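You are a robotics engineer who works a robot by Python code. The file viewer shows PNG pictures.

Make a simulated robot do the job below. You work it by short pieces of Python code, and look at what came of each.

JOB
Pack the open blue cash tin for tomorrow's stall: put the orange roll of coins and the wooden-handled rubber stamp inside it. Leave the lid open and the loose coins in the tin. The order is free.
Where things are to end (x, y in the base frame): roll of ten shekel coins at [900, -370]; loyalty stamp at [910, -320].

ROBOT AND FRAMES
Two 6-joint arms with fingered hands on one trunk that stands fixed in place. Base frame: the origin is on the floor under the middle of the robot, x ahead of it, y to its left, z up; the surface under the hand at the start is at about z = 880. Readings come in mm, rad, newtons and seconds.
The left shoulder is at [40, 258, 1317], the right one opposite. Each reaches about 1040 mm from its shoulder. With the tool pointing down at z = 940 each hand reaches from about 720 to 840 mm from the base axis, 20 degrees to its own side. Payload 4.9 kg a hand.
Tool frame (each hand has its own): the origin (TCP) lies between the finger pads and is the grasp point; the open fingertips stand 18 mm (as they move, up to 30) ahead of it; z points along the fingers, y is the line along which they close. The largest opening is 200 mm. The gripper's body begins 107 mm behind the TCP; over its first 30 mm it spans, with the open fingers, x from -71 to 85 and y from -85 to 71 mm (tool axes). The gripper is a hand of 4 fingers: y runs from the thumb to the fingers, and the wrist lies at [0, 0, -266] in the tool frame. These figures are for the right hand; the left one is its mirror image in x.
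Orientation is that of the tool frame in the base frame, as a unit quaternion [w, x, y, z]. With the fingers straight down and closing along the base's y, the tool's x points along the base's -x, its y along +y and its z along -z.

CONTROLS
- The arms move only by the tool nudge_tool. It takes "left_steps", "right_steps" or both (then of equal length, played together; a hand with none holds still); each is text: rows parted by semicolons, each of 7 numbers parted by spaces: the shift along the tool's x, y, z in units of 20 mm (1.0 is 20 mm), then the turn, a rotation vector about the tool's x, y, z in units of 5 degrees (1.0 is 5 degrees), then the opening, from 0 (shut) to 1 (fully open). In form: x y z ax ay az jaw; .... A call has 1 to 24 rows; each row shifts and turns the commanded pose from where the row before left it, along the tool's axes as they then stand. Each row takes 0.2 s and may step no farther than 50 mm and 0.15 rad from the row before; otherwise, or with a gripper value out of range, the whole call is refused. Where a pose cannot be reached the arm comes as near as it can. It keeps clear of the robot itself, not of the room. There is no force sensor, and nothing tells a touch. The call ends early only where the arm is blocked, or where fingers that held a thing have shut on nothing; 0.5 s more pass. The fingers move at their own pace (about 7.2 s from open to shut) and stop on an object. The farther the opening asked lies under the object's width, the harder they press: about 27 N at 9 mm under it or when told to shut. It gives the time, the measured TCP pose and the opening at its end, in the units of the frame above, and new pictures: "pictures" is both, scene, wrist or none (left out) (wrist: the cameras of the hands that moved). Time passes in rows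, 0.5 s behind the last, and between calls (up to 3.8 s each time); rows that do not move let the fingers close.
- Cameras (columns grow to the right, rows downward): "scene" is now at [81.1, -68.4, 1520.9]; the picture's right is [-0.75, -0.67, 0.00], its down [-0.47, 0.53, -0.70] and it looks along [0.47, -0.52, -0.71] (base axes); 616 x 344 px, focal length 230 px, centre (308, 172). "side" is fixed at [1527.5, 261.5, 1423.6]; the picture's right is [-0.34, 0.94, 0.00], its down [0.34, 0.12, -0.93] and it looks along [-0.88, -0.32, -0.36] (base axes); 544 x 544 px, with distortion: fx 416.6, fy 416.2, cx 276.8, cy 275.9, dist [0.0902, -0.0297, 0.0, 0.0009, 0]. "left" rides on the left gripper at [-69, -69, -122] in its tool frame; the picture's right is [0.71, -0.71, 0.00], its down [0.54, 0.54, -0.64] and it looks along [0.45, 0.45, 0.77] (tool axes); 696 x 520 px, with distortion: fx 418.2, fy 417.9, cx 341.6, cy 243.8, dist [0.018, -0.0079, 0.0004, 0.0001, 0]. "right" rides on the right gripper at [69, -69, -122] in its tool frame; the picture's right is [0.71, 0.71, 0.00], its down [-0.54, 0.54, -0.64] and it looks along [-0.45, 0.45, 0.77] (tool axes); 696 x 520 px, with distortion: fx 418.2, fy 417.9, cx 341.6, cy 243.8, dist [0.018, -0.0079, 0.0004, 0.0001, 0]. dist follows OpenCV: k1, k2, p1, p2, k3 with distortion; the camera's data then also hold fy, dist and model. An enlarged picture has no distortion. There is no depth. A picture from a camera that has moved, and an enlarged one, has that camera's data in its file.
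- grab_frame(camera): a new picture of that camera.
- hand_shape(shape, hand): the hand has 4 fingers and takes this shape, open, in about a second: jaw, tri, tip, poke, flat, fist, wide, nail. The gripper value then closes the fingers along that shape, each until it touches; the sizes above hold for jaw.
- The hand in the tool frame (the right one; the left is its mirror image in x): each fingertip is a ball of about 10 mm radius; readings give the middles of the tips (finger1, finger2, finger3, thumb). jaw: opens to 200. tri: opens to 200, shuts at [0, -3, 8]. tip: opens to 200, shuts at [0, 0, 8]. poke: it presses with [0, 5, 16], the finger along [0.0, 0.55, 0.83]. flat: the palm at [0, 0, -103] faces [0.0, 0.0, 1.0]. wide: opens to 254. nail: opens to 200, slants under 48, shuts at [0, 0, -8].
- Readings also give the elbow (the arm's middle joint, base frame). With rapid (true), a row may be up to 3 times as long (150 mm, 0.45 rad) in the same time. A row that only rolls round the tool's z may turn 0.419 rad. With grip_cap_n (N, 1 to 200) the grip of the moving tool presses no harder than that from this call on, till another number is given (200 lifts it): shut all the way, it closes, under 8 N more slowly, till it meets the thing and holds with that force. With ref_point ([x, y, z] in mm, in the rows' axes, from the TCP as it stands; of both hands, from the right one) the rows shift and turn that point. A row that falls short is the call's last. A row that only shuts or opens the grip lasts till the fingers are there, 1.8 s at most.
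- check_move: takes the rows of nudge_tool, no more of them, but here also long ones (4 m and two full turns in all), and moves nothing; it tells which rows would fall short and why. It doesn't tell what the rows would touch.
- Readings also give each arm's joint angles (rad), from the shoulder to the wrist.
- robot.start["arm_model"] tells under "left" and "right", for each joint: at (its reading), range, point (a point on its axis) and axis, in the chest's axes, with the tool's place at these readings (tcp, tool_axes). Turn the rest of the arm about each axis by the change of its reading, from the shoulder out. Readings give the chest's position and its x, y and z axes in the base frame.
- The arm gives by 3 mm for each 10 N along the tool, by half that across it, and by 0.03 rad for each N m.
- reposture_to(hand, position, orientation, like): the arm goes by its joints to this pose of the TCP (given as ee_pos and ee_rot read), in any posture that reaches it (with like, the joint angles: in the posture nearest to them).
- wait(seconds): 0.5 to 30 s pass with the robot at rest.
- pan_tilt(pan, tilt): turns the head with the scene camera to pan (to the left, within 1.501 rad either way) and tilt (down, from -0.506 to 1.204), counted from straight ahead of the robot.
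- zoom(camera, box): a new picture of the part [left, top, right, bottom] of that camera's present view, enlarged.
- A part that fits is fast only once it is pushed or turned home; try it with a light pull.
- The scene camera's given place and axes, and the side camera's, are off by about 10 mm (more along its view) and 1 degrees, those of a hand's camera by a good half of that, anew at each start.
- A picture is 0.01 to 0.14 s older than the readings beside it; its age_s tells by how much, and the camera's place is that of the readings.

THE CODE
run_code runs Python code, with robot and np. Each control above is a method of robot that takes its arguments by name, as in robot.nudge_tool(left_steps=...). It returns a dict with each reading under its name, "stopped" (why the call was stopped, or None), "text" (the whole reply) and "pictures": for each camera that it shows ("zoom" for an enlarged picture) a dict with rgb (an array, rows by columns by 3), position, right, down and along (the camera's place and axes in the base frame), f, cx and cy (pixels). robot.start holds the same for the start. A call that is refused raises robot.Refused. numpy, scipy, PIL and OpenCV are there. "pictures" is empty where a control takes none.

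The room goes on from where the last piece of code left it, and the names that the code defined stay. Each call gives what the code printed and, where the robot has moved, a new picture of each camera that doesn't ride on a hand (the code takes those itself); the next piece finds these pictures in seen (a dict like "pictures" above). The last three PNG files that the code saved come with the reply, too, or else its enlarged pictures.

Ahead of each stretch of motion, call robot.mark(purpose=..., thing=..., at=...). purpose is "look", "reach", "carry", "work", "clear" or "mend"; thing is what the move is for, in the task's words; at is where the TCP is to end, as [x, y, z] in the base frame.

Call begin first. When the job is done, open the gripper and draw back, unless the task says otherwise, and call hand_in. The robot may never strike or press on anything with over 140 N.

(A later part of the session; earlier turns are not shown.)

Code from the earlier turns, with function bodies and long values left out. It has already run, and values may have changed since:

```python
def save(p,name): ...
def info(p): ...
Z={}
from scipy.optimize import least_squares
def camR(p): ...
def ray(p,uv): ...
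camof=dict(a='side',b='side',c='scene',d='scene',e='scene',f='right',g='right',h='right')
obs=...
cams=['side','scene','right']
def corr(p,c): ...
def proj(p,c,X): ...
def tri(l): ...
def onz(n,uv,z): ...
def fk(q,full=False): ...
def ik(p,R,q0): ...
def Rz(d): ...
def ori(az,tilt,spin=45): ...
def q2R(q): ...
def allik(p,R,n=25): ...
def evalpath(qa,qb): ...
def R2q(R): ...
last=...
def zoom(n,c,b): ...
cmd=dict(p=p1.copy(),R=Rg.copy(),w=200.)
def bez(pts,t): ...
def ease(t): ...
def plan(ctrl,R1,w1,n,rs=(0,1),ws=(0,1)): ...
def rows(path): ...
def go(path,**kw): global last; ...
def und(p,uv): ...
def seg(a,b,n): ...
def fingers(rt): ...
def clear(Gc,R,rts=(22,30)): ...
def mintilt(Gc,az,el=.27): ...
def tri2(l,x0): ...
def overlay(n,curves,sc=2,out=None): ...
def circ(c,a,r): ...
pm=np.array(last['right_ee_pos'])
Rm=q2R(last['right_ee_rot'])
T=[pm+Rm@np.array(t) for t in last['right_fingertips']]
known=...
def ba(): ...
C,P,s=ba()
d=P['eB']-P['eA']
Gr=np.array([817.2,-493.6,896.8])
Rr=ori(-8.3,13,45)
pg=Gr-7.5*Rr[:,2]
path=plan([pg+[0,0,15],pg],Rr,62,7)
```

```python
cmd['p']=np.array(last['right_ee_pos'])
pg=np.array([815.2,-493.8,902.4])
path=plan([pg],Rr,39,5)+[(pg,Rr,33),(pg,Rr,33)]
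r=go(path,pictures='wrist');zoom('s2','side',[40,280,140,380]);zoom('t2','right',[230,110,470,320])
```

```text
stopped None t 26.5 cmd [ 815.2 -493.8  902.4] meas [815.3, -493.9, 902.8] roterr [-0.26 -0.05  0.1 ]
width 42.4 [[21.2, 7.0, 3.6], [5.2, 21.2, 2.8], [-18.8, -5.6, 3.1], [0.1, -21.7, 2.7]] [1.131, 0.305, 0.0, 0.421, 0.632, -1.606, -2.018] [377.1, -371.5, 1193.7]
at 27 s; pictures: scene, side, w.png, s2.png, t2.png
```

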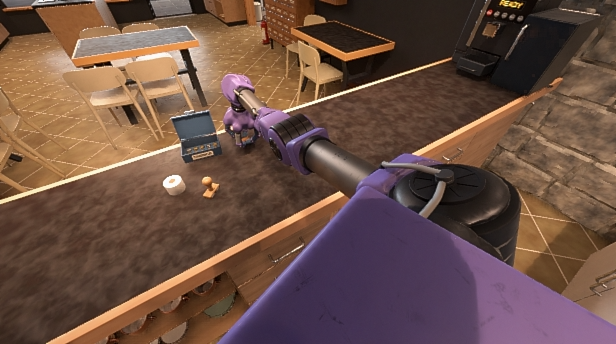

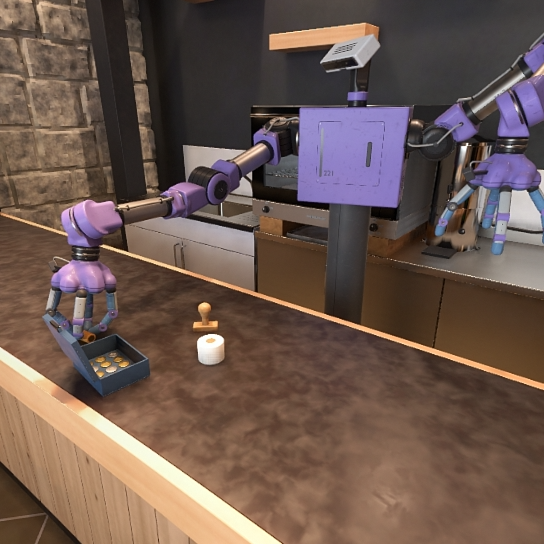

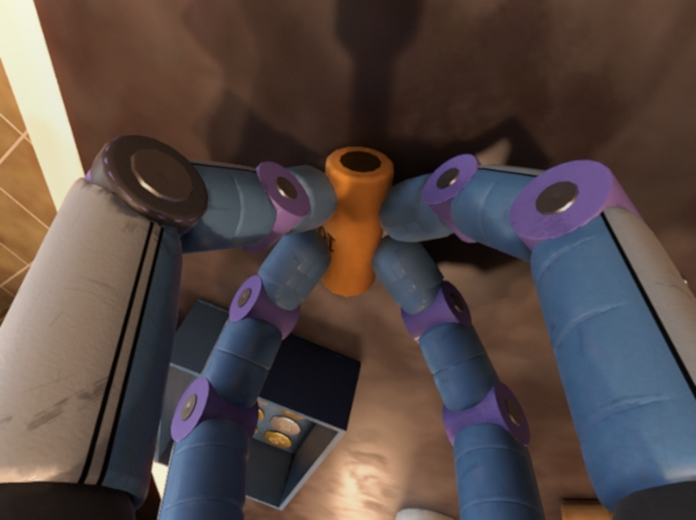

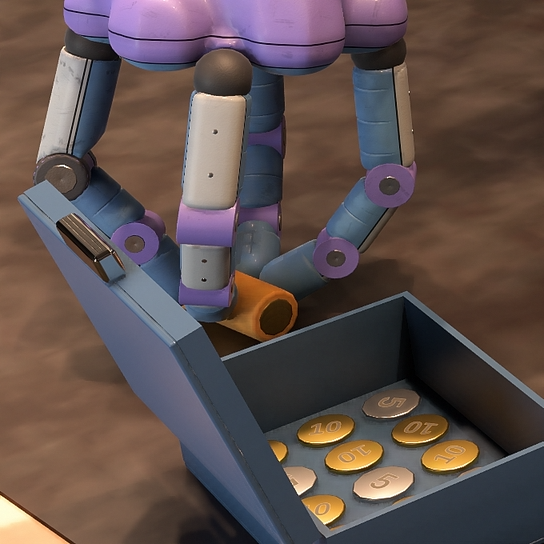

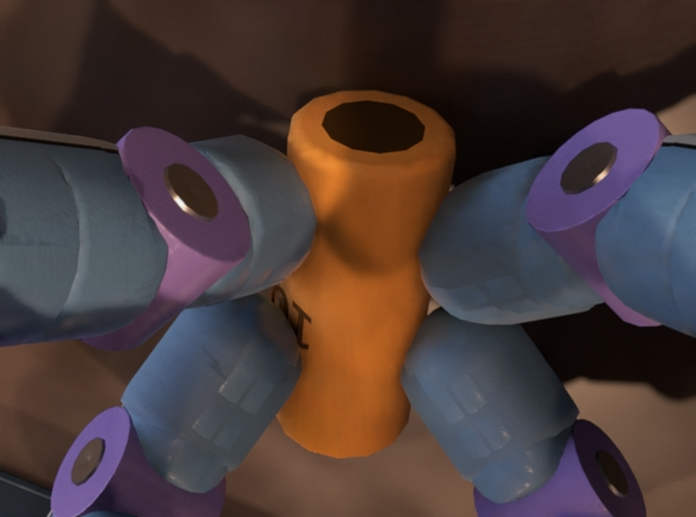

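```python
p0=cmd['p'].copy();dz=np.array([0,0,-1.])
path=[(p0,Rr,41),(p0+1*dz,Rr,45),(p0+3*dz,Rr,45),(p0+4.5*dz,Rr,41),(p0+5*dz,Rr,35.5),(p0+5*dz,Rr,35.5)]
r=go(path,pictures='wrist');zoom('s3','side',[40,280,140,380]);zoom('t3','right',[230,110,470,320])
```

```text
stopped None t 28.6 cmd [ 815.2 -493.8  897.4] meas [816.6, -493.9, 898.6] roterr [-0.32 -0.2  -0.01]
width 39.0 [[22.1, 5.2, 4.1], [4.8, 21.8, 4.7], [-24.9, -4.6, 4.6], [-0.5, -26.0, 6.2]] [1.138, 0.305, 0.0, 0.398, 0.621, -1.583, -2.03] [376.8, -369.0, 1197.9]
at 29 s; pictures: scene, side, w.png, s3.png, t3.png
```

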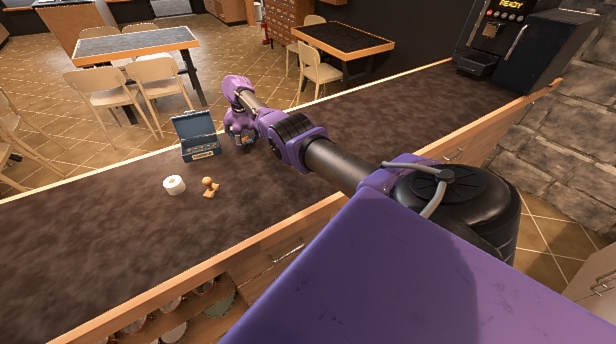

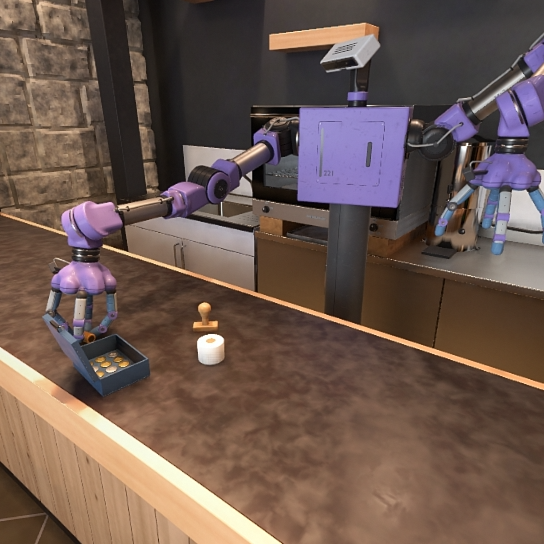

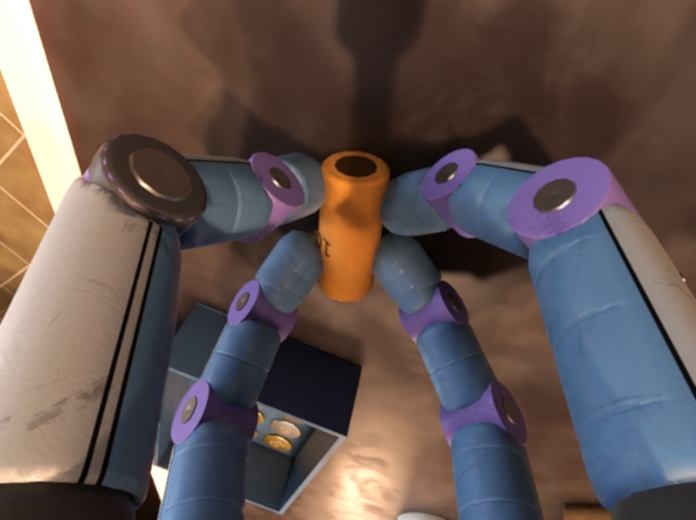

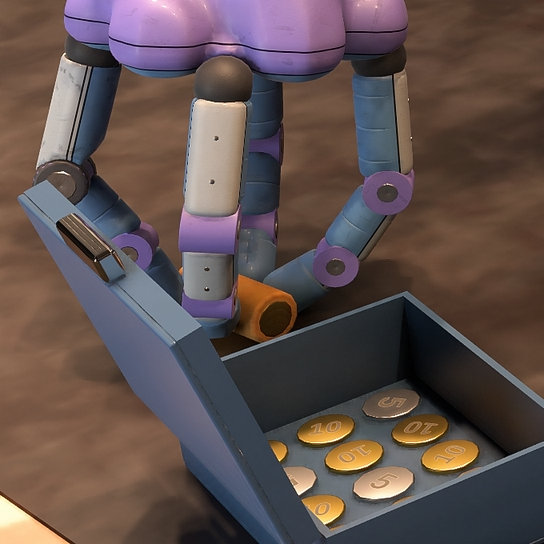

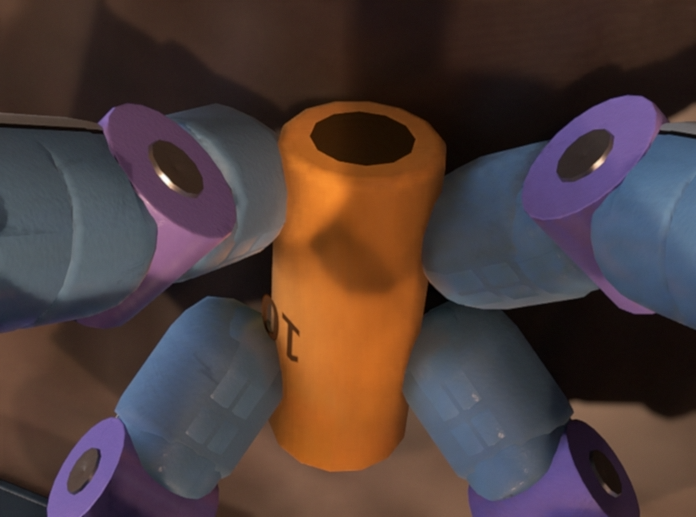

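```python
p0=cmd['p'].copy();up=np.array([0,0,1.])
robot.mark(purpose='carry',thing='orange roll of coins',at=[905.,-365.,918.])
path=[(p0,Rr,32),(p0,Rr,32)]+[(p0+h*up,Rr,32) for h in (2,7,14,20)]
r=go(path,pictures='wrist');zoom('s4','side',[40,280,140,380]);zoom('t4','right',[230,110,470,320])
```

```text
stopped None t 30.3 cmd [ 815.2 -493.8  917.4] meas [816.3, -493.7, 916.2] roterr [-0.22  0.2   0.1 ]
width 38.9 [[21.0, 5.2, 4.1], [2.6, 22.0, 4.3], [-24.3, -3.0, 5.6], [0.6, -25.8, 5.6]] [1.127, 0.309, 0.0, 0.461, 0.654, -1.653, -1.995] [376.6, -369.1, 1194.5]
at 30 s; pictures: scene, side, w.png, s4.png, t4.png
```

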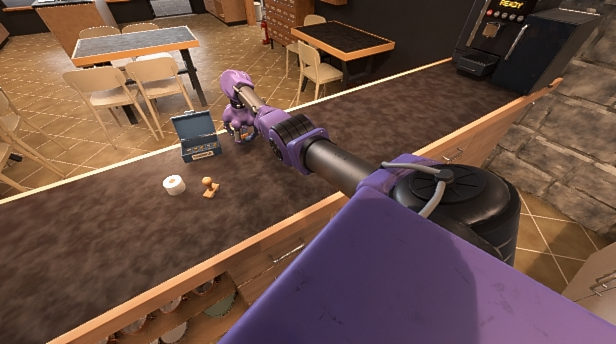

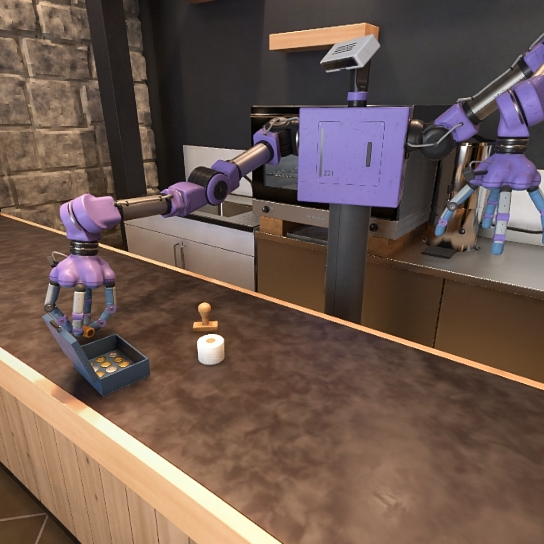

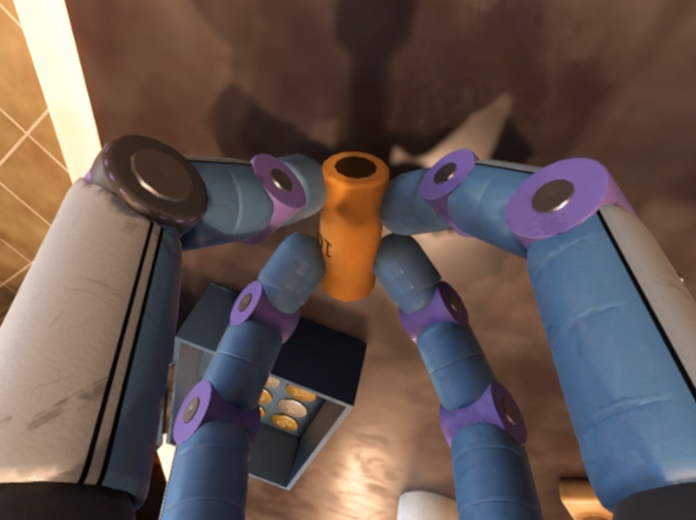

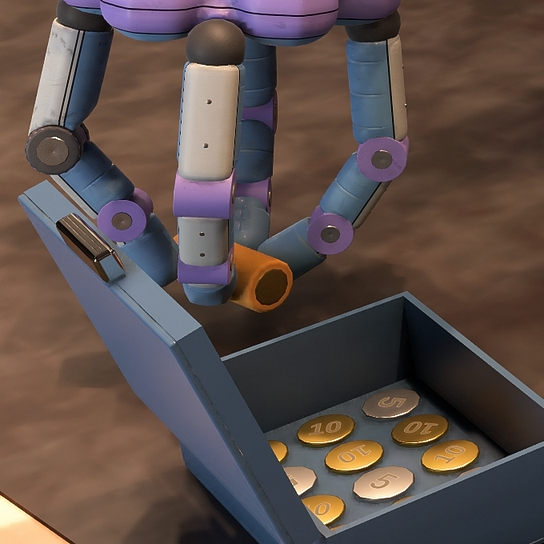

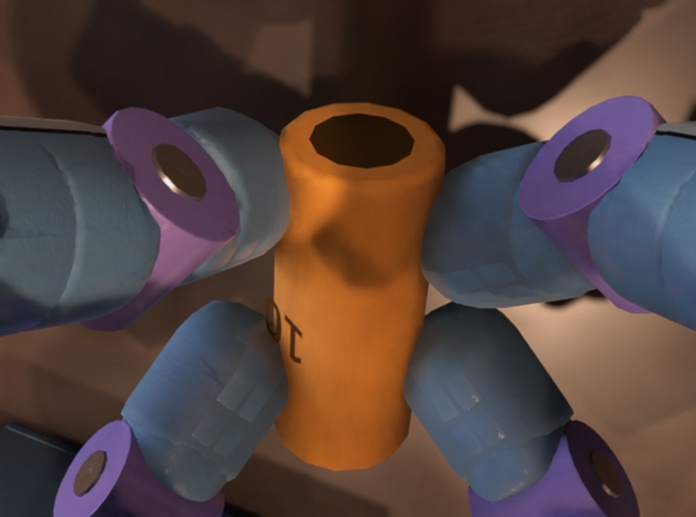

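```python
W=r['pictures']['right'];pm=np.array(last['right_ee_pos']);Rm=q2R(last['right_ee_rot'])
def hubs(f1,f2,f3,th):
    def f(x):
        rr,z,h=x
        return np.concatenate([proj(W,C['right'],pm+Rm@np.array(X))-und(W,uv) for X,uv in [([rr,-h,z],f1),([h,rr,z],f2),([-rr,-h,z],f3)]])
    s2=least_squares(f,[60,-20,10]);h=s2.x[2]
    s3=least_squares(lambda x:proj(W,C['right'],pm+Rm@np.array([h,-x[0],x[1]]))-und(W,th),[60,-20])
    return s2.x.round(1),s3.x.round(1),np.abs(s2.fun).max().round(1)
print('r40',hubs((603,161),(523,428),(177,425),(110,152)),hubs((481,129),(472,324),(232,320),(248,151)))
print('r50',hubs((645,148),(535,438),(166,436),(68,135)),hubs((515,107),(487,337),(216,334),(222,132)))
print('now',hubs((553,195),(508,420),(184,423),(157,173)),hubs((447,175),(450,303),(243,302),(281,179)))
tc=np.mean([P[k] for k in ['FL','FR','BL','BR']],0)
eL=(P['FL']-P['FR']+P['BL']-P['BR']);eL[2]=0;eL/=np.linalg.norm(eL);eS=np.array([eL[1],-eL[0],0]);print(tc,eL,eS)
for t in ([900,-370],[910,-320]): d=np.r_[t,0]-tc;print(d@eS,d@eL)
```

```text
r40 (array([ 73.4, -49.4,  11.5]), array([ 76.7, -52.6]), np.float64(2.4)) (array([ 57.8, -11.8,  10.6]), array([ 53. , -18.8]), np.float64(1.9))
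r50 (array([ 79.5, -51.6,  11.3]), array([ 82.9, -54.8]), np.float64(2.1)) (array([ 67.5, -13.5,  10.9]), array([ 61.1, -20.1]), np.float64(1.1))
now (array([ 63.4, -51.5,  12.6]), array([ 68.7, -51.3]), np.float64(7.3)) (array([ 43.5, -13.5,  10.2]), array([ 41.2, -18.6]), np.float64(10.0))
[ 904.383 -340.174  921.377] [0.434 0.901 0.   ] [ 0.901 -0.434  0.   ]
8.990995788509908 -28.774223379026157
-3.6925451702562833 20.61330327241996
at 30 s; pictures: none, as the robot has not moved
```

```python
rim=np.vstack([seg(P[a],P[b],70)-[0,0,h] for a,b in [('FL','FR'),('FR','BR'),('BR','BL'),('BL','FL')] for h in (0,8,16)])
rim=rim-1.8*np.sign((rim-tc)@eS)[:,None]*eS*(np.abs((rim-tc)@eS)>48)[:,None]-1.8*np.sign((rim-tc)@eL)[:,None]*eL*(np.abs((rim-tc)@eL)>73)[:,None]
lid=np.vstack([seg(P[a],P[b],60) for a,b in [('BL','lidL'),('lidL','lidR'),('lidR','BR')]]+[seg((P['lidL']+P['lidR'])/2+[0,0,10]-20*eL,(P['lidL']+P['lidR'])/2+[0,0,10]+20*eL,20),seg(P['BL'],P['BR'],60)+[0,0,6]+2*eS])
def fingers(rt):
    d=rt-40;J=np.array([[rt,8],[57.8+.97*d,-11.8-.13*d],[73.4+.6*d,-49.4-.2*d],[57,-105]])
    L=np.vstack([seg(J[i],J[i+1],10) for i in range(3)])
    return np.vstack([np.c_[L[:,0]*c,L[:,0]*s_,L[:,1]] for c,s_ in [(1,0),(0,1),(-1,0),(0,-1)]])
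from scipy.spatial import cKDTree
Trim,Tlid=cKDTree(rim),cKDTree(lid)
axT=np.array([1,-1,0])/2**.5;cT=np.array([0,0,6.3])
rollT=np.vstack([circ(cT+s_*28.2*axT,axT,11.85) for s_ in (-1,1)])
F32=np.vstack([fingers(32),fingers(24)])
def clr(p,R,F=F32,obj=rollT):
    X=F@R.T+p;Y=obj@R.T+p
    return Trim.query(X)[0].min()-10.5,Tlid.query(X)[0].min()-11.5,Trim.query(Y)[0].min(),Y[:,2].min()
for sh,lo in [(9,-29),(12,-27),(14,-25),(16,-25),(14,-21),(16,-21)]:
    xy=tc+sh*eS+lo*eL;o=[]
    for az in [-12,-19,-26,-32]:
        tilt=mintilt(np.r_[xy[:2],917.],az,.25)
        for yaw in range(-12,13,3):
            R=ori(az,tilt,-45+(-25.7-az)+yaw)
            for z in np.arange(932,900,-.5):
                c=clr(np.r_[xy[:2],z]-R@cT,R)
                if min(c[0]-2,c[1]-3,c[2]-2.5)<0: break
            o.append((float(z),az,float(tilt),yaw,np.round(c,1).tolist()))
    print(sh,lo,xy[:2].round(),sorted(o)[:2])
```

```text
9 -29 [ 900. -370.] [(926.0, -32, 27.5, -6, [1.7, 9.5, 11.2, 902.5]), (926.0, -26, 26.0, -6, [1.6, 9.7, 10.6, 903.0])]
12 -27 [ 903. -370.] [(923.5, -32, 28.5, -3, [1.9, 6.8, 7.6, 899.7]), (924.5, -32, 28.5, -6, [1.9, 6.4, 8.4, 900.6])]
14 -25 [ 906. -369.] [(921.0, -32, 29.5, -3, [1.7, 4.6, 4.8, 896.8]), (921.5, -26, 27.5, -3, [1.9, 4.7, 4.4, 898.0])]
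16 -25 [ 908. -370.] [(922.0, -32, 30.0, -3, [2.8, 2.9, 4.8, 897.7]), (922.0, -26, 28.0, -3, [1.9, 3.0, 3.8, 898.3])]
14 -21 [ 908. -365.] [(919.0, -26, 28.0, 0, [1.9, 5.4, 3.5, 895.3]), (920.5, -19, 27.0, 0, [1.8, 5.0, 3.7, 897.2])]
16 -21 [ 910. -366.] [(920.0, -26, 28.5, 0, [2.9, 3.6, 2.3, 896.1]), (920.5, -26, 28.5, 3, [1.9, 2.9, 2.8, 896.7])]
at 30 s; pictures: none, as the robot has not moved
```

```python
for sh,lo in [(9,-18),(12,-23),(12,-18),(15,-18),(13,-14)]:
    xy=tc+sh*eS+lo*eL;o=[]
    for az in [0,-8,-15,-22,-28,-34,-40]:
        tilt=mintilt(np.r_[xy[:2],917.],az,.2)
        for yaw in range(-45,46,3):
            R=ori(az,tilt,-45+(-25.7-az)+yaw)
            for z in np.arange(928,900,-.5):
                c=clr(np.r_[xy[:2],z]-R@cT,R)
                if min(c[0]-1.5,c[1]-3,c[2]-2)<0: break
            o.append((float(z),az,float(tilt),yaw,np.round(c,1).tolist()))
    print(sh,lo,xy[:2].round(),sorted(o)[:3])
```

```text
9 -18 [ 905. -360.] [(920.0, -15, 25.0, 3, [1.4, 8.0, 8.4, 897.4]), (920.5, -8, 25.0, 3, [1.4, 7.4, 8.4, 898.2]), (921.5, -22, 26.0, 0, [1.4, 10.1, 8.6, 898.5])]
12 -23 [ 905. -366.] [(920.0, -28, 27.5, 0, [1.2, 7.3, 5.6, 896.5]), (921.0, -28, 27.5, -3, [1.2, 6.4, 5.9, 897.5]), (921.0, -22, 26.5, 0, [1.4, 7.2, 5.7, 897.8])]
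12 -18 [ 907. -362.] [(918.5, -15, 26.0, 3, [1.4, 5.1, 5.6, 895.6]), (919.5, -22, 27.0, 0, [1.2, 7.1, 5.5, 896.2]), (920.0, -15, 26.0, 0, [1.5, 6.3, 5.5, 897.2])]
15 -18 [ 910. -363.] [(917.5, -22, 27.5, 0, [1.3, 4.0, 2.8, 894.0]), (918.0, -15, 26.5, 0, [1.4, 3.2, 2.8, 895.0]), (918.5, -22, 27.5, 3, [1.3, 3.1, 2.5, 895.0])]
13 -14 [ 910. -358.] [(917.0, -15, 26.5, 3, [1.3, 4.0, 5.0, 893.9]), (917.0, -8, 26.0, 3, [1.4, 3.0, 5.2, 894.3]), (919.0, -22, 27.5, 0, [1.3, 6.2, 4.4, 895.5])]
at 30 s; pictures: none, as the robot has not moved
```

```python
Rp=ori(-26,28,-45);cp=np.r_[(tc+12.5*eS-23.5*eL)[:2],920.5];pp=cp-Rp@cT
print(pp,clr(pp,Rp),ik(pp,Rp,last['right_joint angles']))
ph=pp+[0,0,24]-2*eS
path=plan([cmd['p']+[0,0,75],ph+[0,0,40]-30*eS,ph+[0,0,30]-3*eS,ph],Rp,32,22,rs=(.03,.9))
for p,R,w in path[::2]: print(p.round(),np.round(clr(p,R),1))
ck=robot.check_move(right_steps=rows(path+[(pp,Rp,32)]))['text'];print(ck)
ok=min(min(clr(p,R)[:3]) for p,R,w in path)
if 'every row is in reach' in ck and ok>8:
    robot.mark(purpose='carry',thing='orange roll of coins',at=[float(v) for v in pp.round(1)])
    r=go(path,pictures='wrist');zoom('s5','side',[55,290,165,400]);zoom('t5','right',[200,90,500,320])
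```

```text
[ 902.792 -365.474  926.063] (np.float64(1.2893480177922125), np.float64(6.938117617479698), np.float64(5.411667109181633), np.float64(896.7979729540596)) (array([ 1.162,  0.071,  0.   ,  0.395,  0.194, -1.307,  0.018]), np.float64(3.6394906268405924e-13))
[ 815. -493.  923.] [ 53.6  61.5  73.1 905.1]
[ 817. -489.  939.] [ 59.5  61.2  68.8 919.7]
[ 823. -476.  955.] [ 52.3  56.4  57.7 935. ]
[ 834. -453.  969.] [ 39.   45.6  45.7 947. ]
[ 848. -426.  978.] [ 38.5  35.2  46.1 953.7]
[ 863. -400.  981.] [ 29.7  30.9  36.7 955.1]
[ 877. -380.  979.] [ 30.8  30.9  32.6 951.9]
[ 888. -369.  974.] [ 29.3  30.5  36.7 945.6]
[ 896. -365.  967.] [ 25.6  28.4  36.6 937.8]
[ 899. -364.  959.] [ 21.5  26.   35.8 929.8]
[ 901. -364.  952.] [ 17.   23.7  29.2 923.1]
every row is in reach
right fingertips at the last pose, as now bent (base frame): [[904.0, -345.0, 916.0], [924.0, -356.0, 927.0], [909.0, -389.0, 927.0], [883.0, -376.0, 911.0]]
stopped None t 35.3 cmd [ 901.  -364.6  950.1] meas [901.6, -363.1, 948.9] roterr [-0.09 -0.02  0.29]
width 38.2 [[21.1, 4.1, 4.0], [2.6, 22.0, 4.3], [-24.3, -3.0, 5.6], [-0.3, -26.2, 6.3]] [1.133, 0.07, 0.0, 0.506, 0.236, -1.407, 0.035] [391.0, -284.7, 1190.4]
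at 35 s; pictures: scene, side, w.png, s5.png, t5.png
```

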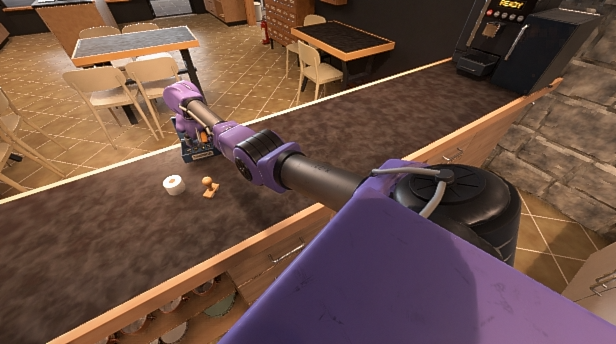

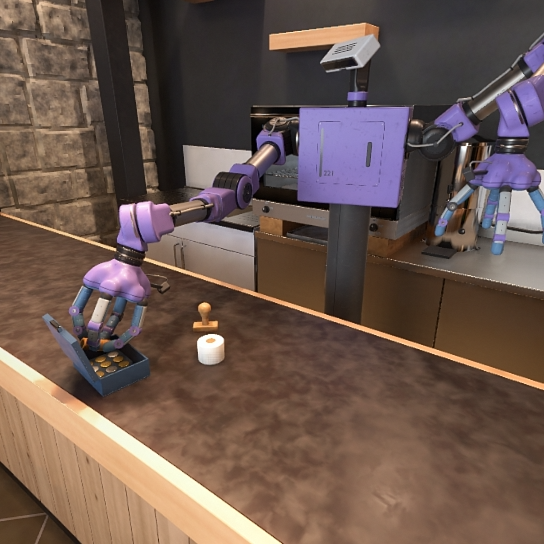

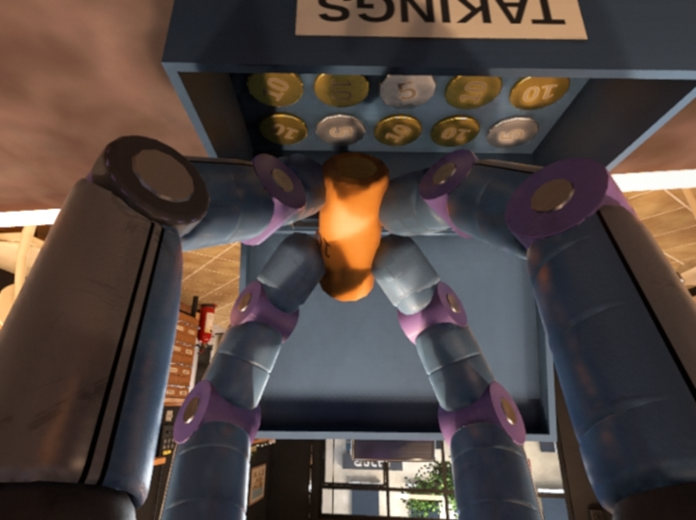

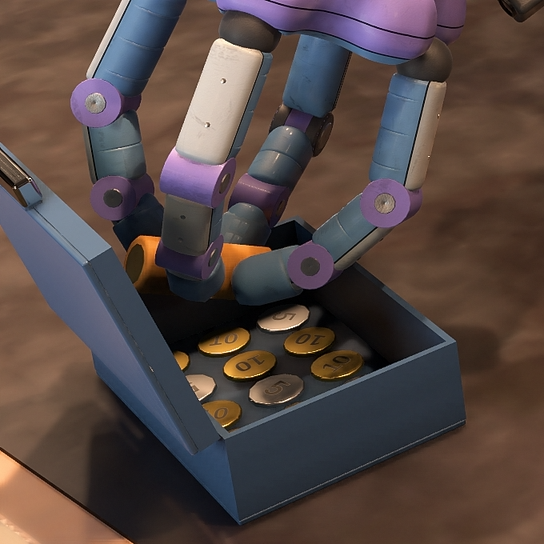

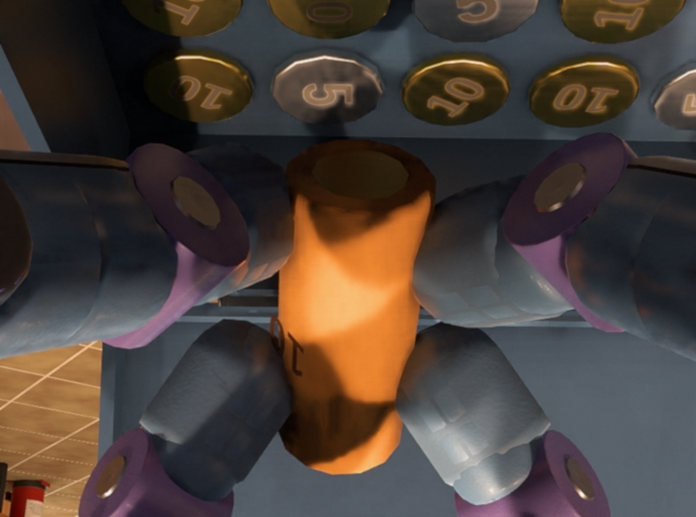

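```python
W=r['pictures']['right'];pm=np.array(last['right_ee_pos']);Rm=q2R(last['right_ee_rot'])
Z['w5']=W;camof['w5']='right'
for k,uv in dict(FR=(164,62),lidL=(557,440)).items(): print(k,proj(W,C['right'],P[k]).round(),und(W,uv).round(),np.linalg.norm(P[k]-W['position']).round())
zoom('v5','scene',[165,120,235,165])
T=[pm+Rm@np.array(t) for t in last['right_fingertips']]
box=[[P[k] for k in ['FL','FR','BR','BL','FL']],[P[k] for k in ['BL','lidL','lidR','BR']]]
for n in ['s5','v5','w5']: overlay(n,box+[rollT[:40]@Rm.T+pm,rollT[40:]@Rm.T+pm]+[circ(t,(t-Z[n]['position'])/np.linalg.norm(t-Z[n]['position']),10) for t in T])
```

```text
FR [161.  60.] [165.  63.] 134.0
lidL [555. 439.] [555. 439.] 233.0
at 35 s; pictures: s5o.png, v5o.png, w5o.png
```

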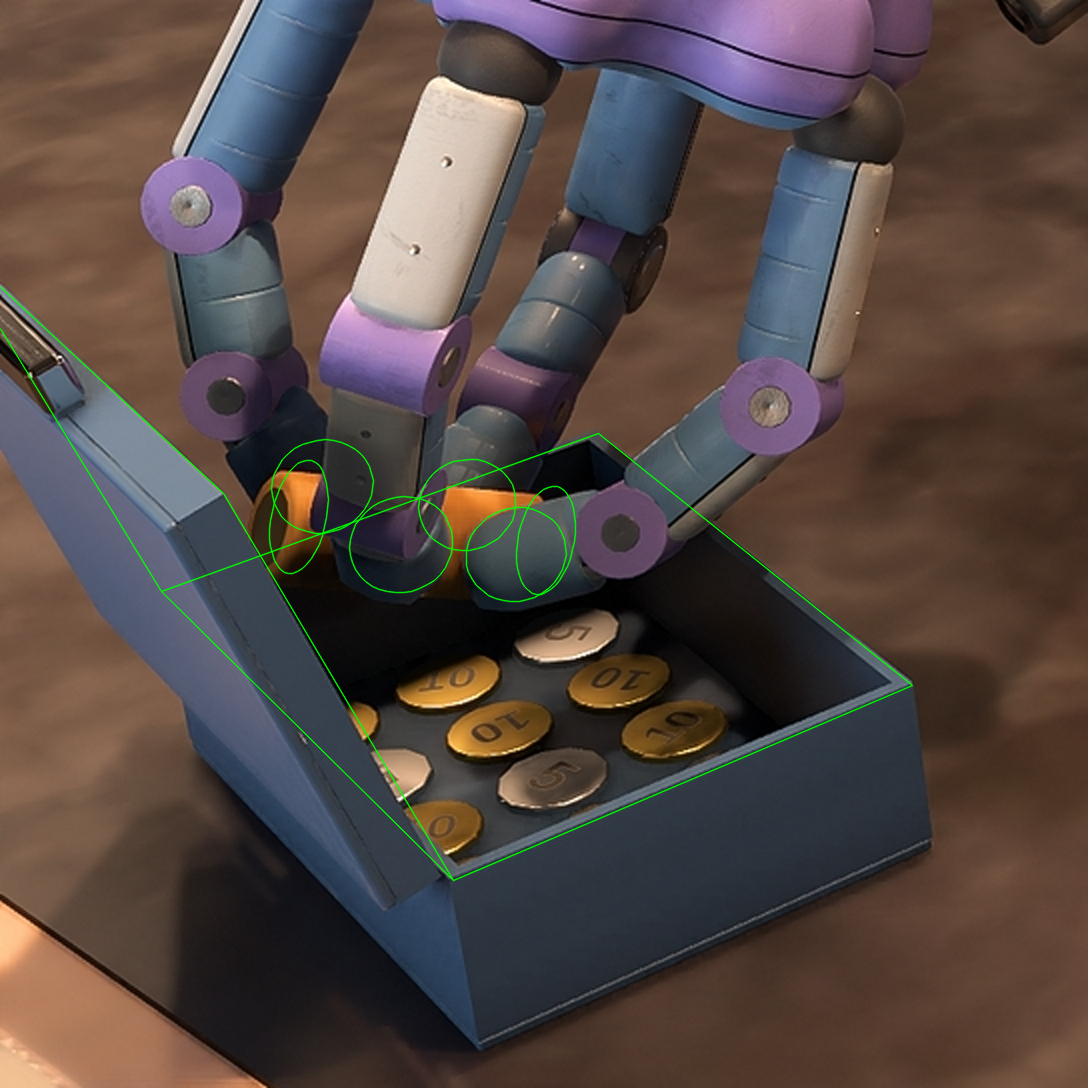

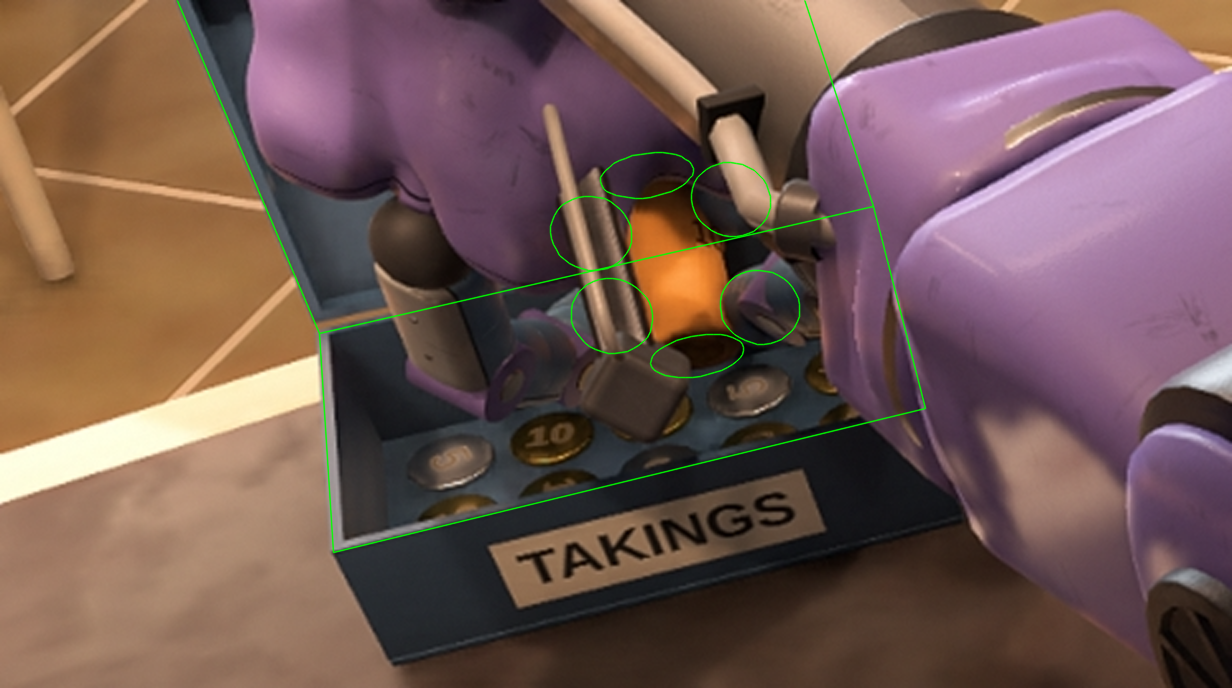

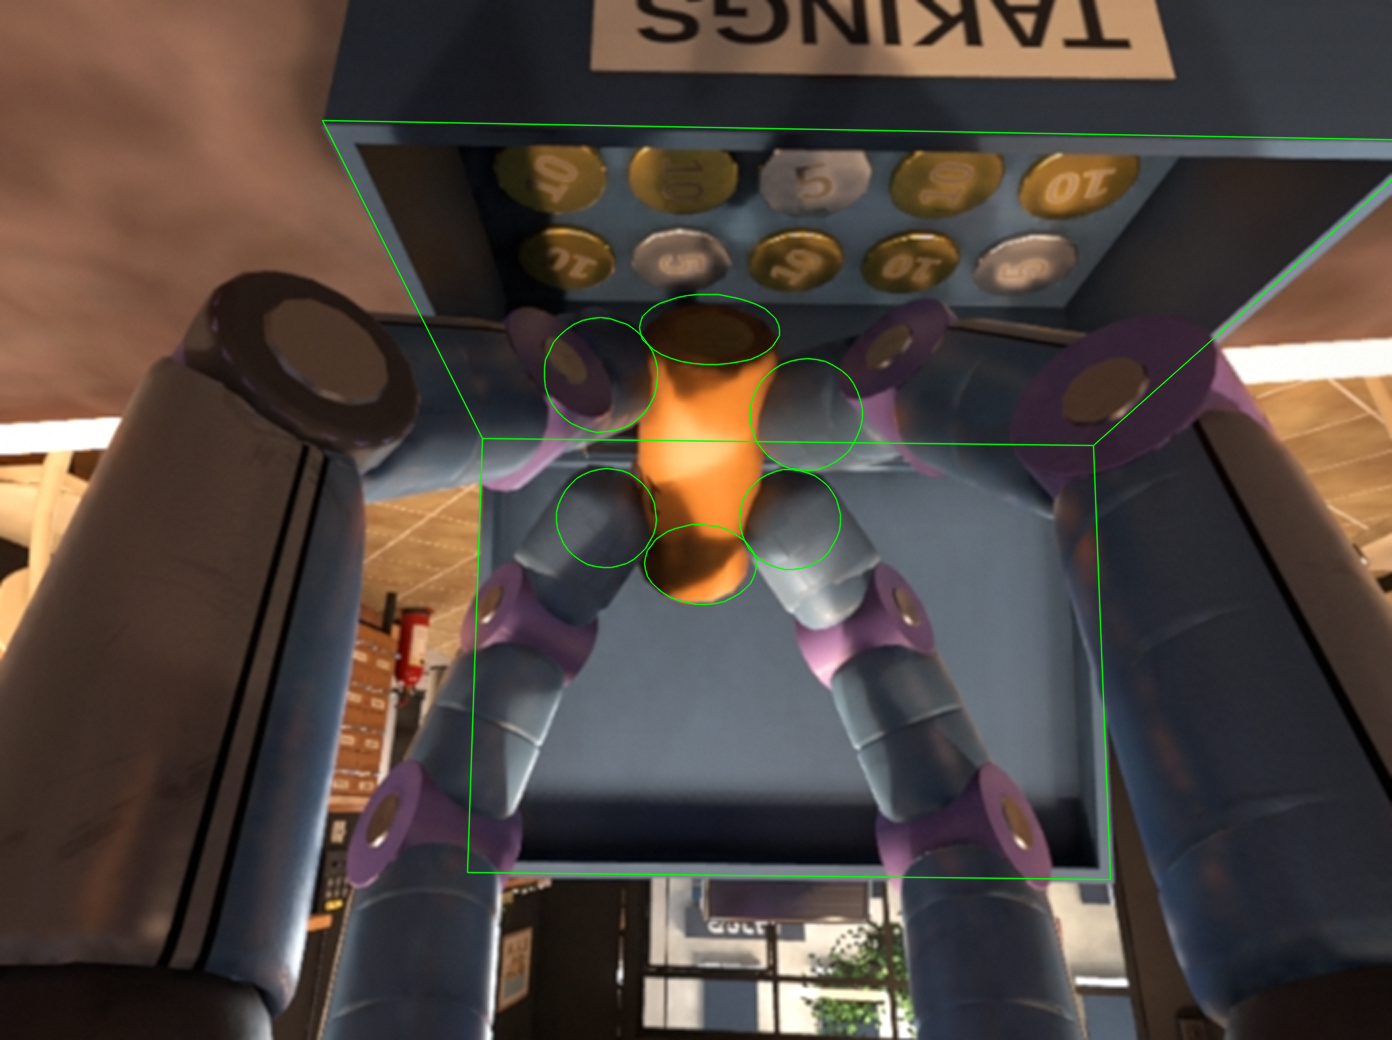

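```python
pe=pp-1*eS+[0,-1,-.5]
r=go(plan([pe],Rp,32,6),pictures='wrist');zoom('s6','side',[55,290,165,400]);zoom('v6','scene',[165,120,235,165])
```

```text
stopped None t 37.0 cmd [ 901.9 -366.   925.6] meas [901.6, -366.4, 924.4] roterr [-0.09 -0.02  0.29]
width 38.2 [[21.1, 4.1, 4.0], [2.6, 22.0, 4.3], [-24.3, -3.0, 5.6], [-0.3, -26.2, 6.3]] [1.152, 0.07, 0.0, 0.408, 0.195, -1.311, 0.014] [393.8, -284.5, 1193.4]
at 37 s; pictures: scene, side, w.png, s6.png, v6.png
```

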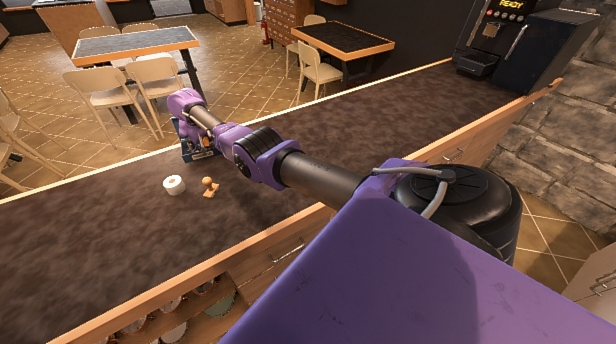

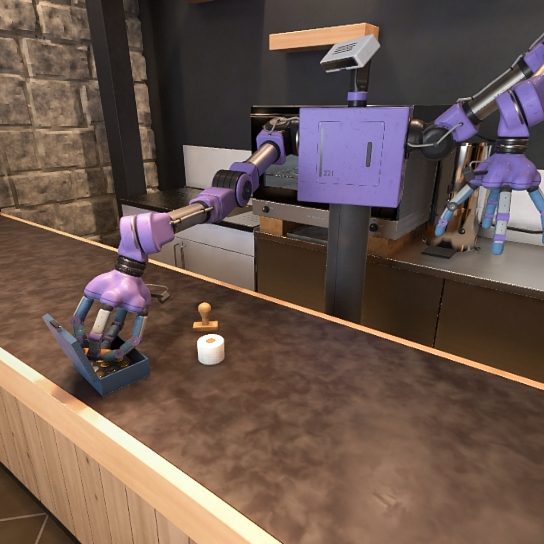

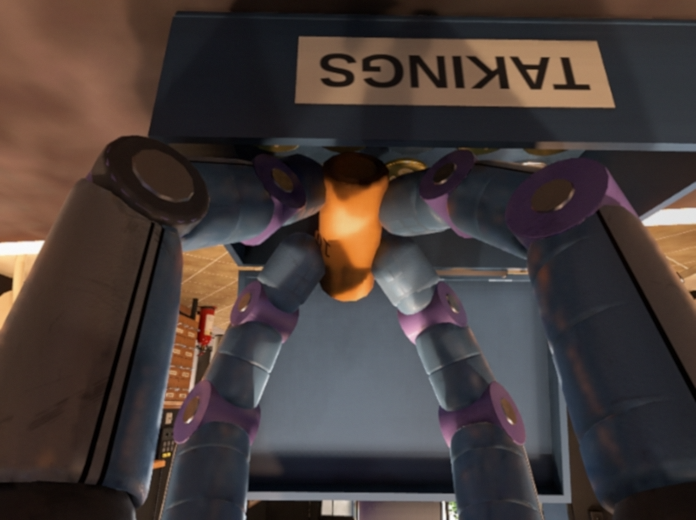

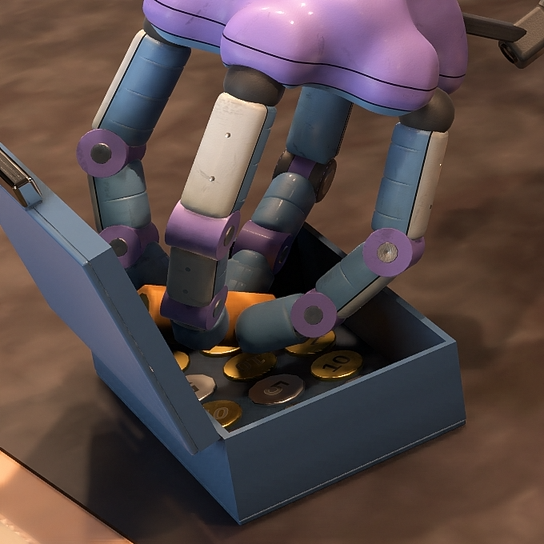

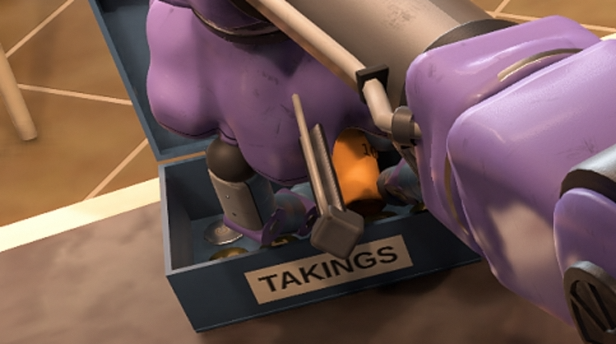

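```python
robot.mark(purpose='clear',thing='orange roll of coins',at=[float(v) for v in (pe+[-15,5,70]).round(1)])
r=go([(pe,Rp,w) for w in (36,39.5,43,46.5)],pictures='wrist');zoom('s6','side',[55,290,165,400]);zoom('b2','side',[175,290,235,350])
```

```text
stopped None t 39.2 cmd [ 901.9 -366.   925.6] meas [903.1, -365.9, 927.0] roterr [ 0.09 -0.1  -0.02]
width 46.6 [[31.2, 1.0, 7.8], [1.5, 32.0, 8.2], [-33.1, 0.2, 7.6], [0.5, -32.7, 8.9]] [1.155, 0.072, 0.0, 0.405, 0.199, -1.311, 0.017] [396.1, -283.5, 1198.1]
at 39 s; pictures: scene, side, w.png, s6.png, b2.png
```

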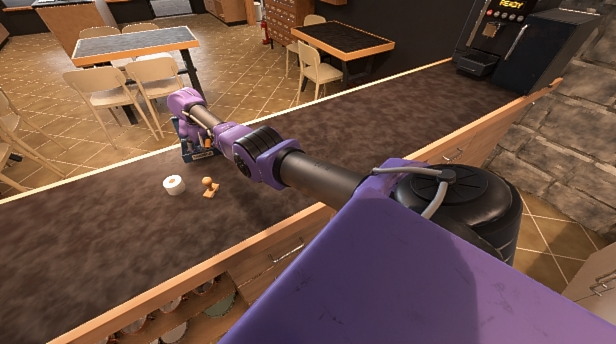

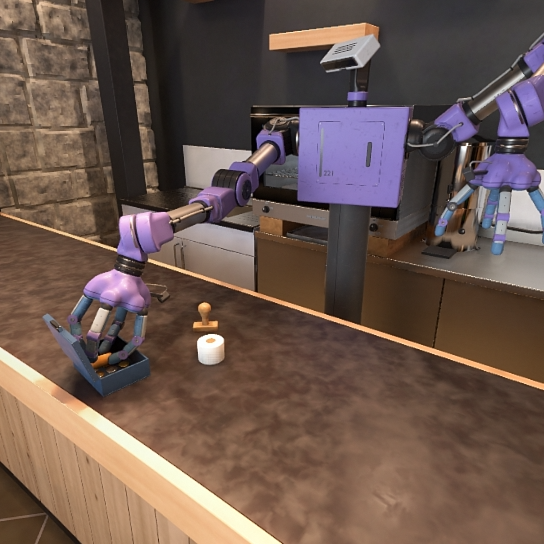

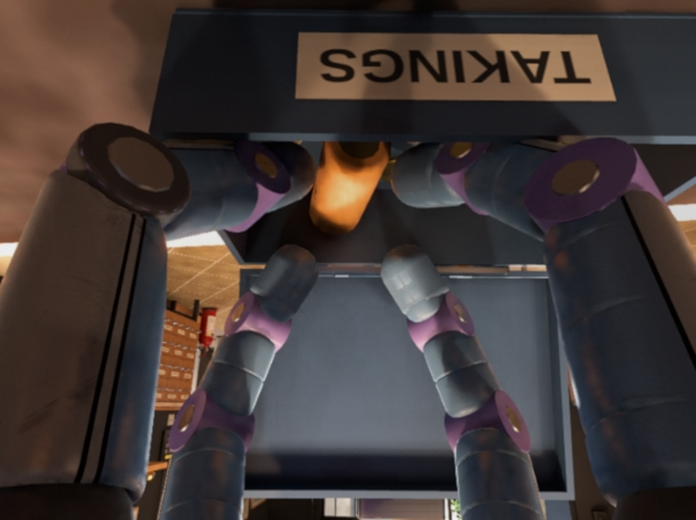

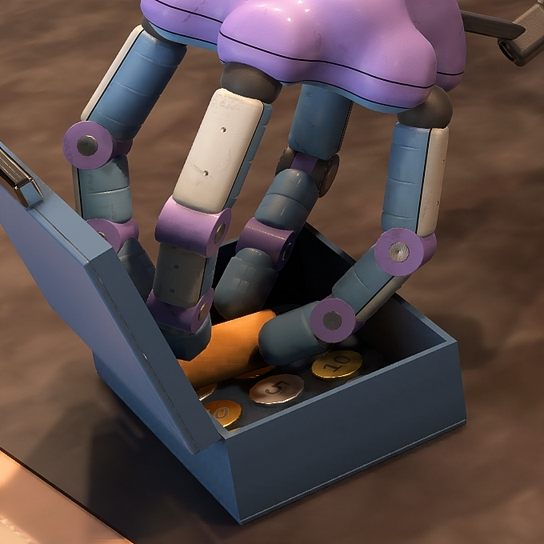

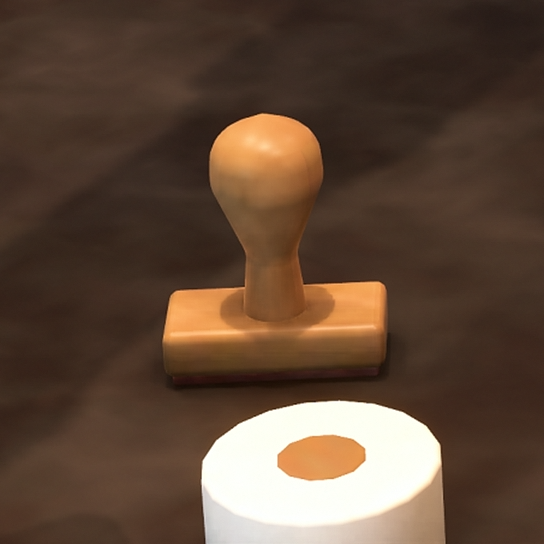

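```python
o,_=corr(Z['b2'],C['side']);dep=(P['knob']-o)@Z['b2']['along'];print('knob dia',114*dep/Z['b2']['f'],'neck',52*dep/Z['b2']['f'])
for z in (881,898,915,930,941,956): print(z,proj(Z['b2'],C['side'],np.r_[P['knob'][:2],z]).round())
for n,uvs in [('e',[(331,269),(389,286),(456,187),(403,176)]),('g',[(232,112),(439,95),(419,159),(225,173)])]:
    c=np.array([onz(n,uv,897) for uv in uvs]);print(n,c.round(1).tolist(),c.mean(0))
K=P['knob'].copy();kT=np.array([0,0,4.5]);Kp=np.array([910,-320,K[2]+4])
for az in [0,-8,-16,-24]:
    tilt=mintilt(Kp,az,.35)
    R=ori(az,tilt,-45+(-25.7-az));Rk=Rz(-34)@R
    print(az,tilt,[(yaw,np.round(clr(Kp-(Rx:=ori(az,tilt,-70.7-az+yaw))@kT,Rx,fingers(33))[:2],1).tolist()) for yaw in (-5,0,5,10)],ik(K-Rk@kT,Rk,[.42,-.25,0,1.72,.21,-2.08,.3])[0].round(2))
```

```text
knob dia 31.913141616447792 neck 14.556871614520045
881 [279. 356.]
898 [276. 303.]
915 [272. 250.]
930 [269. 202.]
941 [266. 167.]
956 [263. 118.]
e [[674.6, -205.4, 897.0], [646.0, -217.3, 897.0], [674.3, -271.7, 897.0], [699.5, -259.0, 897.0]] [ 673.591 -238.347  897.   ]
g [[675.2, -275.1, 897.0], [647.1, -219.8, 897.0], [672.9, -207.0, 897.0], [699.7, -261.0, 897.0]] [ 673.753 -240.713  897.   ]
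0 25.0 [(-5, [6.0, 26.5]), (0, [7.7, 25.4]), (5, [9.8, 24.6]), (10, [11.6, 23.9])] [ 0.45 -0.23  0.    1.68  0.28 -2.17  0.9 ]
-8 25.0 [(-5, [6.6, 27.7]), (0, [8.6, 26.7]), (5, [10.8, 25.8]), (10, [10.0, 25.2])] [ 0.47 -0.26  0.    1.64  0.22 -2.2   0.91]
-16 25.5 [(-5, [7.3, 29.0]), (0, [9.4, 28.0]), (5, [10.4, 27.2]), (10, [8.4, 26.6])] [ 0.5  -0.28  0.    1.59  0.17 -2.22  0.92]
-24 27.0 [(-5, [7.8, 29.3]), (0, [10.0, 29.7]), (5, [8.3, 28.9]), (10, [6.3, 28.3])] [ 0.52 -0.3   0.    1.54  0.09 -2.23  0.92]
at 39 s; pictures: none, as the robot has not moved
```

```python
Rs=ori(-12,25.5,-54.7);Rk=Rz(-34)@Rs;K=np.array([675,-239,941.]);pk=K-Rk@kT
ph=pk-38*Rk[:,2]
path=plan([cmd['p']+[-8,4,110],cmd['p']+[-80,45,125],ph-95*Rk[:,2],ph],Rk,60,20,rs=(.15,.85),ws=(.2,.7))
for p,R,w in path:
    X=fingers(10+w/2)@R.T+p
    print(p.round(),np.round(clr(p,R,fingers(10+w/2))[:2],1),round(np.linalg.norm(X-K,axis=1).min()-26.5),round(X[:,2].min()-10))
ck=robot.check_move(right_steps=rows(path))['text'];print(ck)
if 'every row is in reach' in ck:
    robot.mark(purpose='reach',thing='wooden-handled rubber stamp',at=[float(v) for v in pk.round(1)])
    r=go(path,pictures='wrist');zoom('s7','side',[55,300,165,410]);zoom('t7','right',[190,0,510,300])
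```

```text
[ 901. -366.  935.] [ 3.5 10.9] 162 907
[ 899. -365.  947.] [11.9 20.6] 164 919
[ 896. -363.  961.] [22.8 29.8] 165 933
[ 890. -359.  976.] [33.9 40.2] 165 948
[ 881. -354.  991.] [42.4 51.6] 163 962
[ 869. -347. 1004.] [53.4 63.9] 155 975
[ 854. -338. 1016.] [67.2 81.3] 144 987
[ 835. -326. 1026.] [ 82.8 103.2] 130 996
[ 812. -312. 1033.] [101.2 128.4] 114 1003
[ 788. -297. 1038.] [119.4 155.6] 95 1008
[ 762. -281. 1041.] [133.7 183.4] 78 1010
[ 737. -266. 1040.] [149.5 210.4] 63 1010
[ 714. -252. 1038.] [164.9 235. ] 51 1007
[ 694. -240. 1032.] [178.  255.7] 45 1001
[ 679. -231. 1025.] [187.8 272.1] 44 994
[ 668. -225. 1016.] [193.2 280.7] 44 985
[ 662. -222. 1006.] [194.2 283.6] 41 975
[ 660. -222.  996.] [191.6 282.3] 37 965
[ 660. -224.  987.] [186.8 278.2] 31 955
[ 662. -226.  979.] [181.7 273.4] 26 948
right hand would fall short: row 15, 16, 17, 18 (row 15: the arm would meet the robot's body; short by 17.0 mm and 0.035 rad; no clear posture reaches the last pose from here; it does with the tool turned by [0.052, 0.244, -0.07] rad about the base axes)
right fingertips at the last pose, as now bent (base frame): [[674.0, -198.0, 963.0], [695.0, -231.0, 982.0], [658.0, -259.0, 979.0], [635.0, -224.0, 959.0]]
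at 39 s; pictures: scene, side
```

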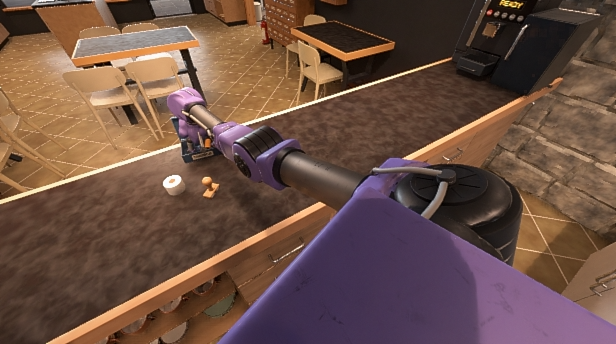

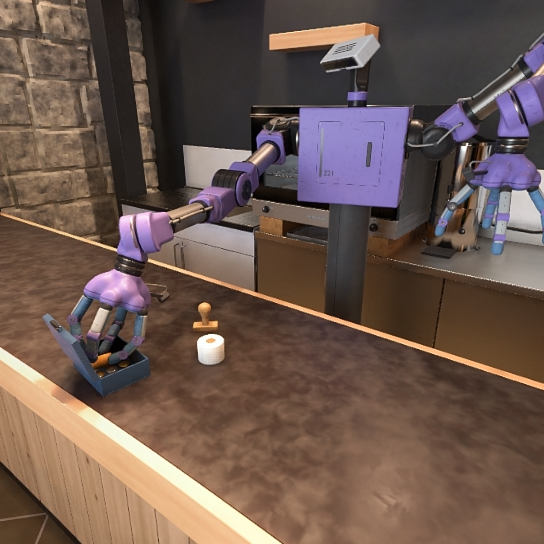

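```python
for az,turn in [(-4,32),(0,30),(6,30),(10,28)]:
    Rs=ori(az,25.5,-70.7-az+9);Rk=Rz(-turn)@Rs;pk=K-Rk@kT
    ph=pk-15*Rk[:,2]+[0,0,24]
    path=plan([cmd['p']+[-8,4,110],cmd['p']+[-80,45,115],ph+[0,0,70],ph],Rk,60,20,rs=(.15,.85),ws=(.2,.7))
    print(az,turn,np.round(clr(Kp-Rs@kT,Rs,fingers(33))[:2],1),ik(Kp-Rs@kT,Rs,last['right_joint angles'])[0].round(2),min(round(np.linalg.norm(fingers(10+w/2)@R.T+p-K,axis=1).min()-26.5) for p,R,w in path))
    print(robot.check_move(right_steps=rows(path+[(pk,Rk,60)]))['text'])
```

```text
-4 32 [11.  24.8] [ 1.18  0.07  0.    0.44  0.42 -1.38 -0.17] 19
right hand would fall short: row 17, 18, 19, 20 (row 17: the arm would meet the robot's body; short by 9.0 mm and 0.017 rad; no clear posture reaches the last pose from here; it does with the tool turned by [0.035, 0.262, -0.052] rad about the base axes)
right fingertips at the last pose, as now bent (base frame): [[681.0, -209.0, 930.0], [707.0, -239.0, 948.0], [673.0, -272.0, 944.0], [646.0, -239.0, 925.0]]
0 30 [11.4 24.2] [ 1.18  0.08  0.    0.43  0.46 -1.38 -0.18] 19
right hand would fall short: row 18, 19, 20 (row 18: the arm would meet the robot's body; short by 10.0 mm and 0.0 rad; no clear posture reaches the last pose from here; it does with the tool turned by [0.017, 0.262, -0.052] rad about the base axes)
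right fingertips at the last pose, as now bent (base frame): [[680.0, -208.0, 930.0], [707.0, -238.0, 948.0], [675.0, -272.0, 943.0], [646.0, -240.0, 924.0]]
6 30 [10.8 23.2] [ 1.2   0.1   0.    0.39  0.51 -1.37 -0.22] 19
right hand would fall short: row 19, 20 (row 19: the arm would meet the robot's body; short by 5.0 mm and 0.0 rad; no clear posture reaches the last pose from here; it does with the tool turned by [0.017, 0.262, -0.035] rad about the base axes)
right fingertips at the last pose, as now bent (base frame): [[680.0, -208.0, 932.0], [706.0, -238.0, 949.0], [675.0, -272.0, 942.0], [647.0, -240.0, 924.0]]
10 28 [10.5 22.5] [ 1.23  0.11  0.    0.34  0.55 -1.35 -0.24] 18
every row is in reach
right fingertips at the last pose, as now bent (base frame): [[679.0, -208.0, 933.0], [706.0, -237.0, 950.0], [676.0, -272.0, 941.0], [647.0, -241.0, 923.0]]
at 39 s; pictures: scene, side
```

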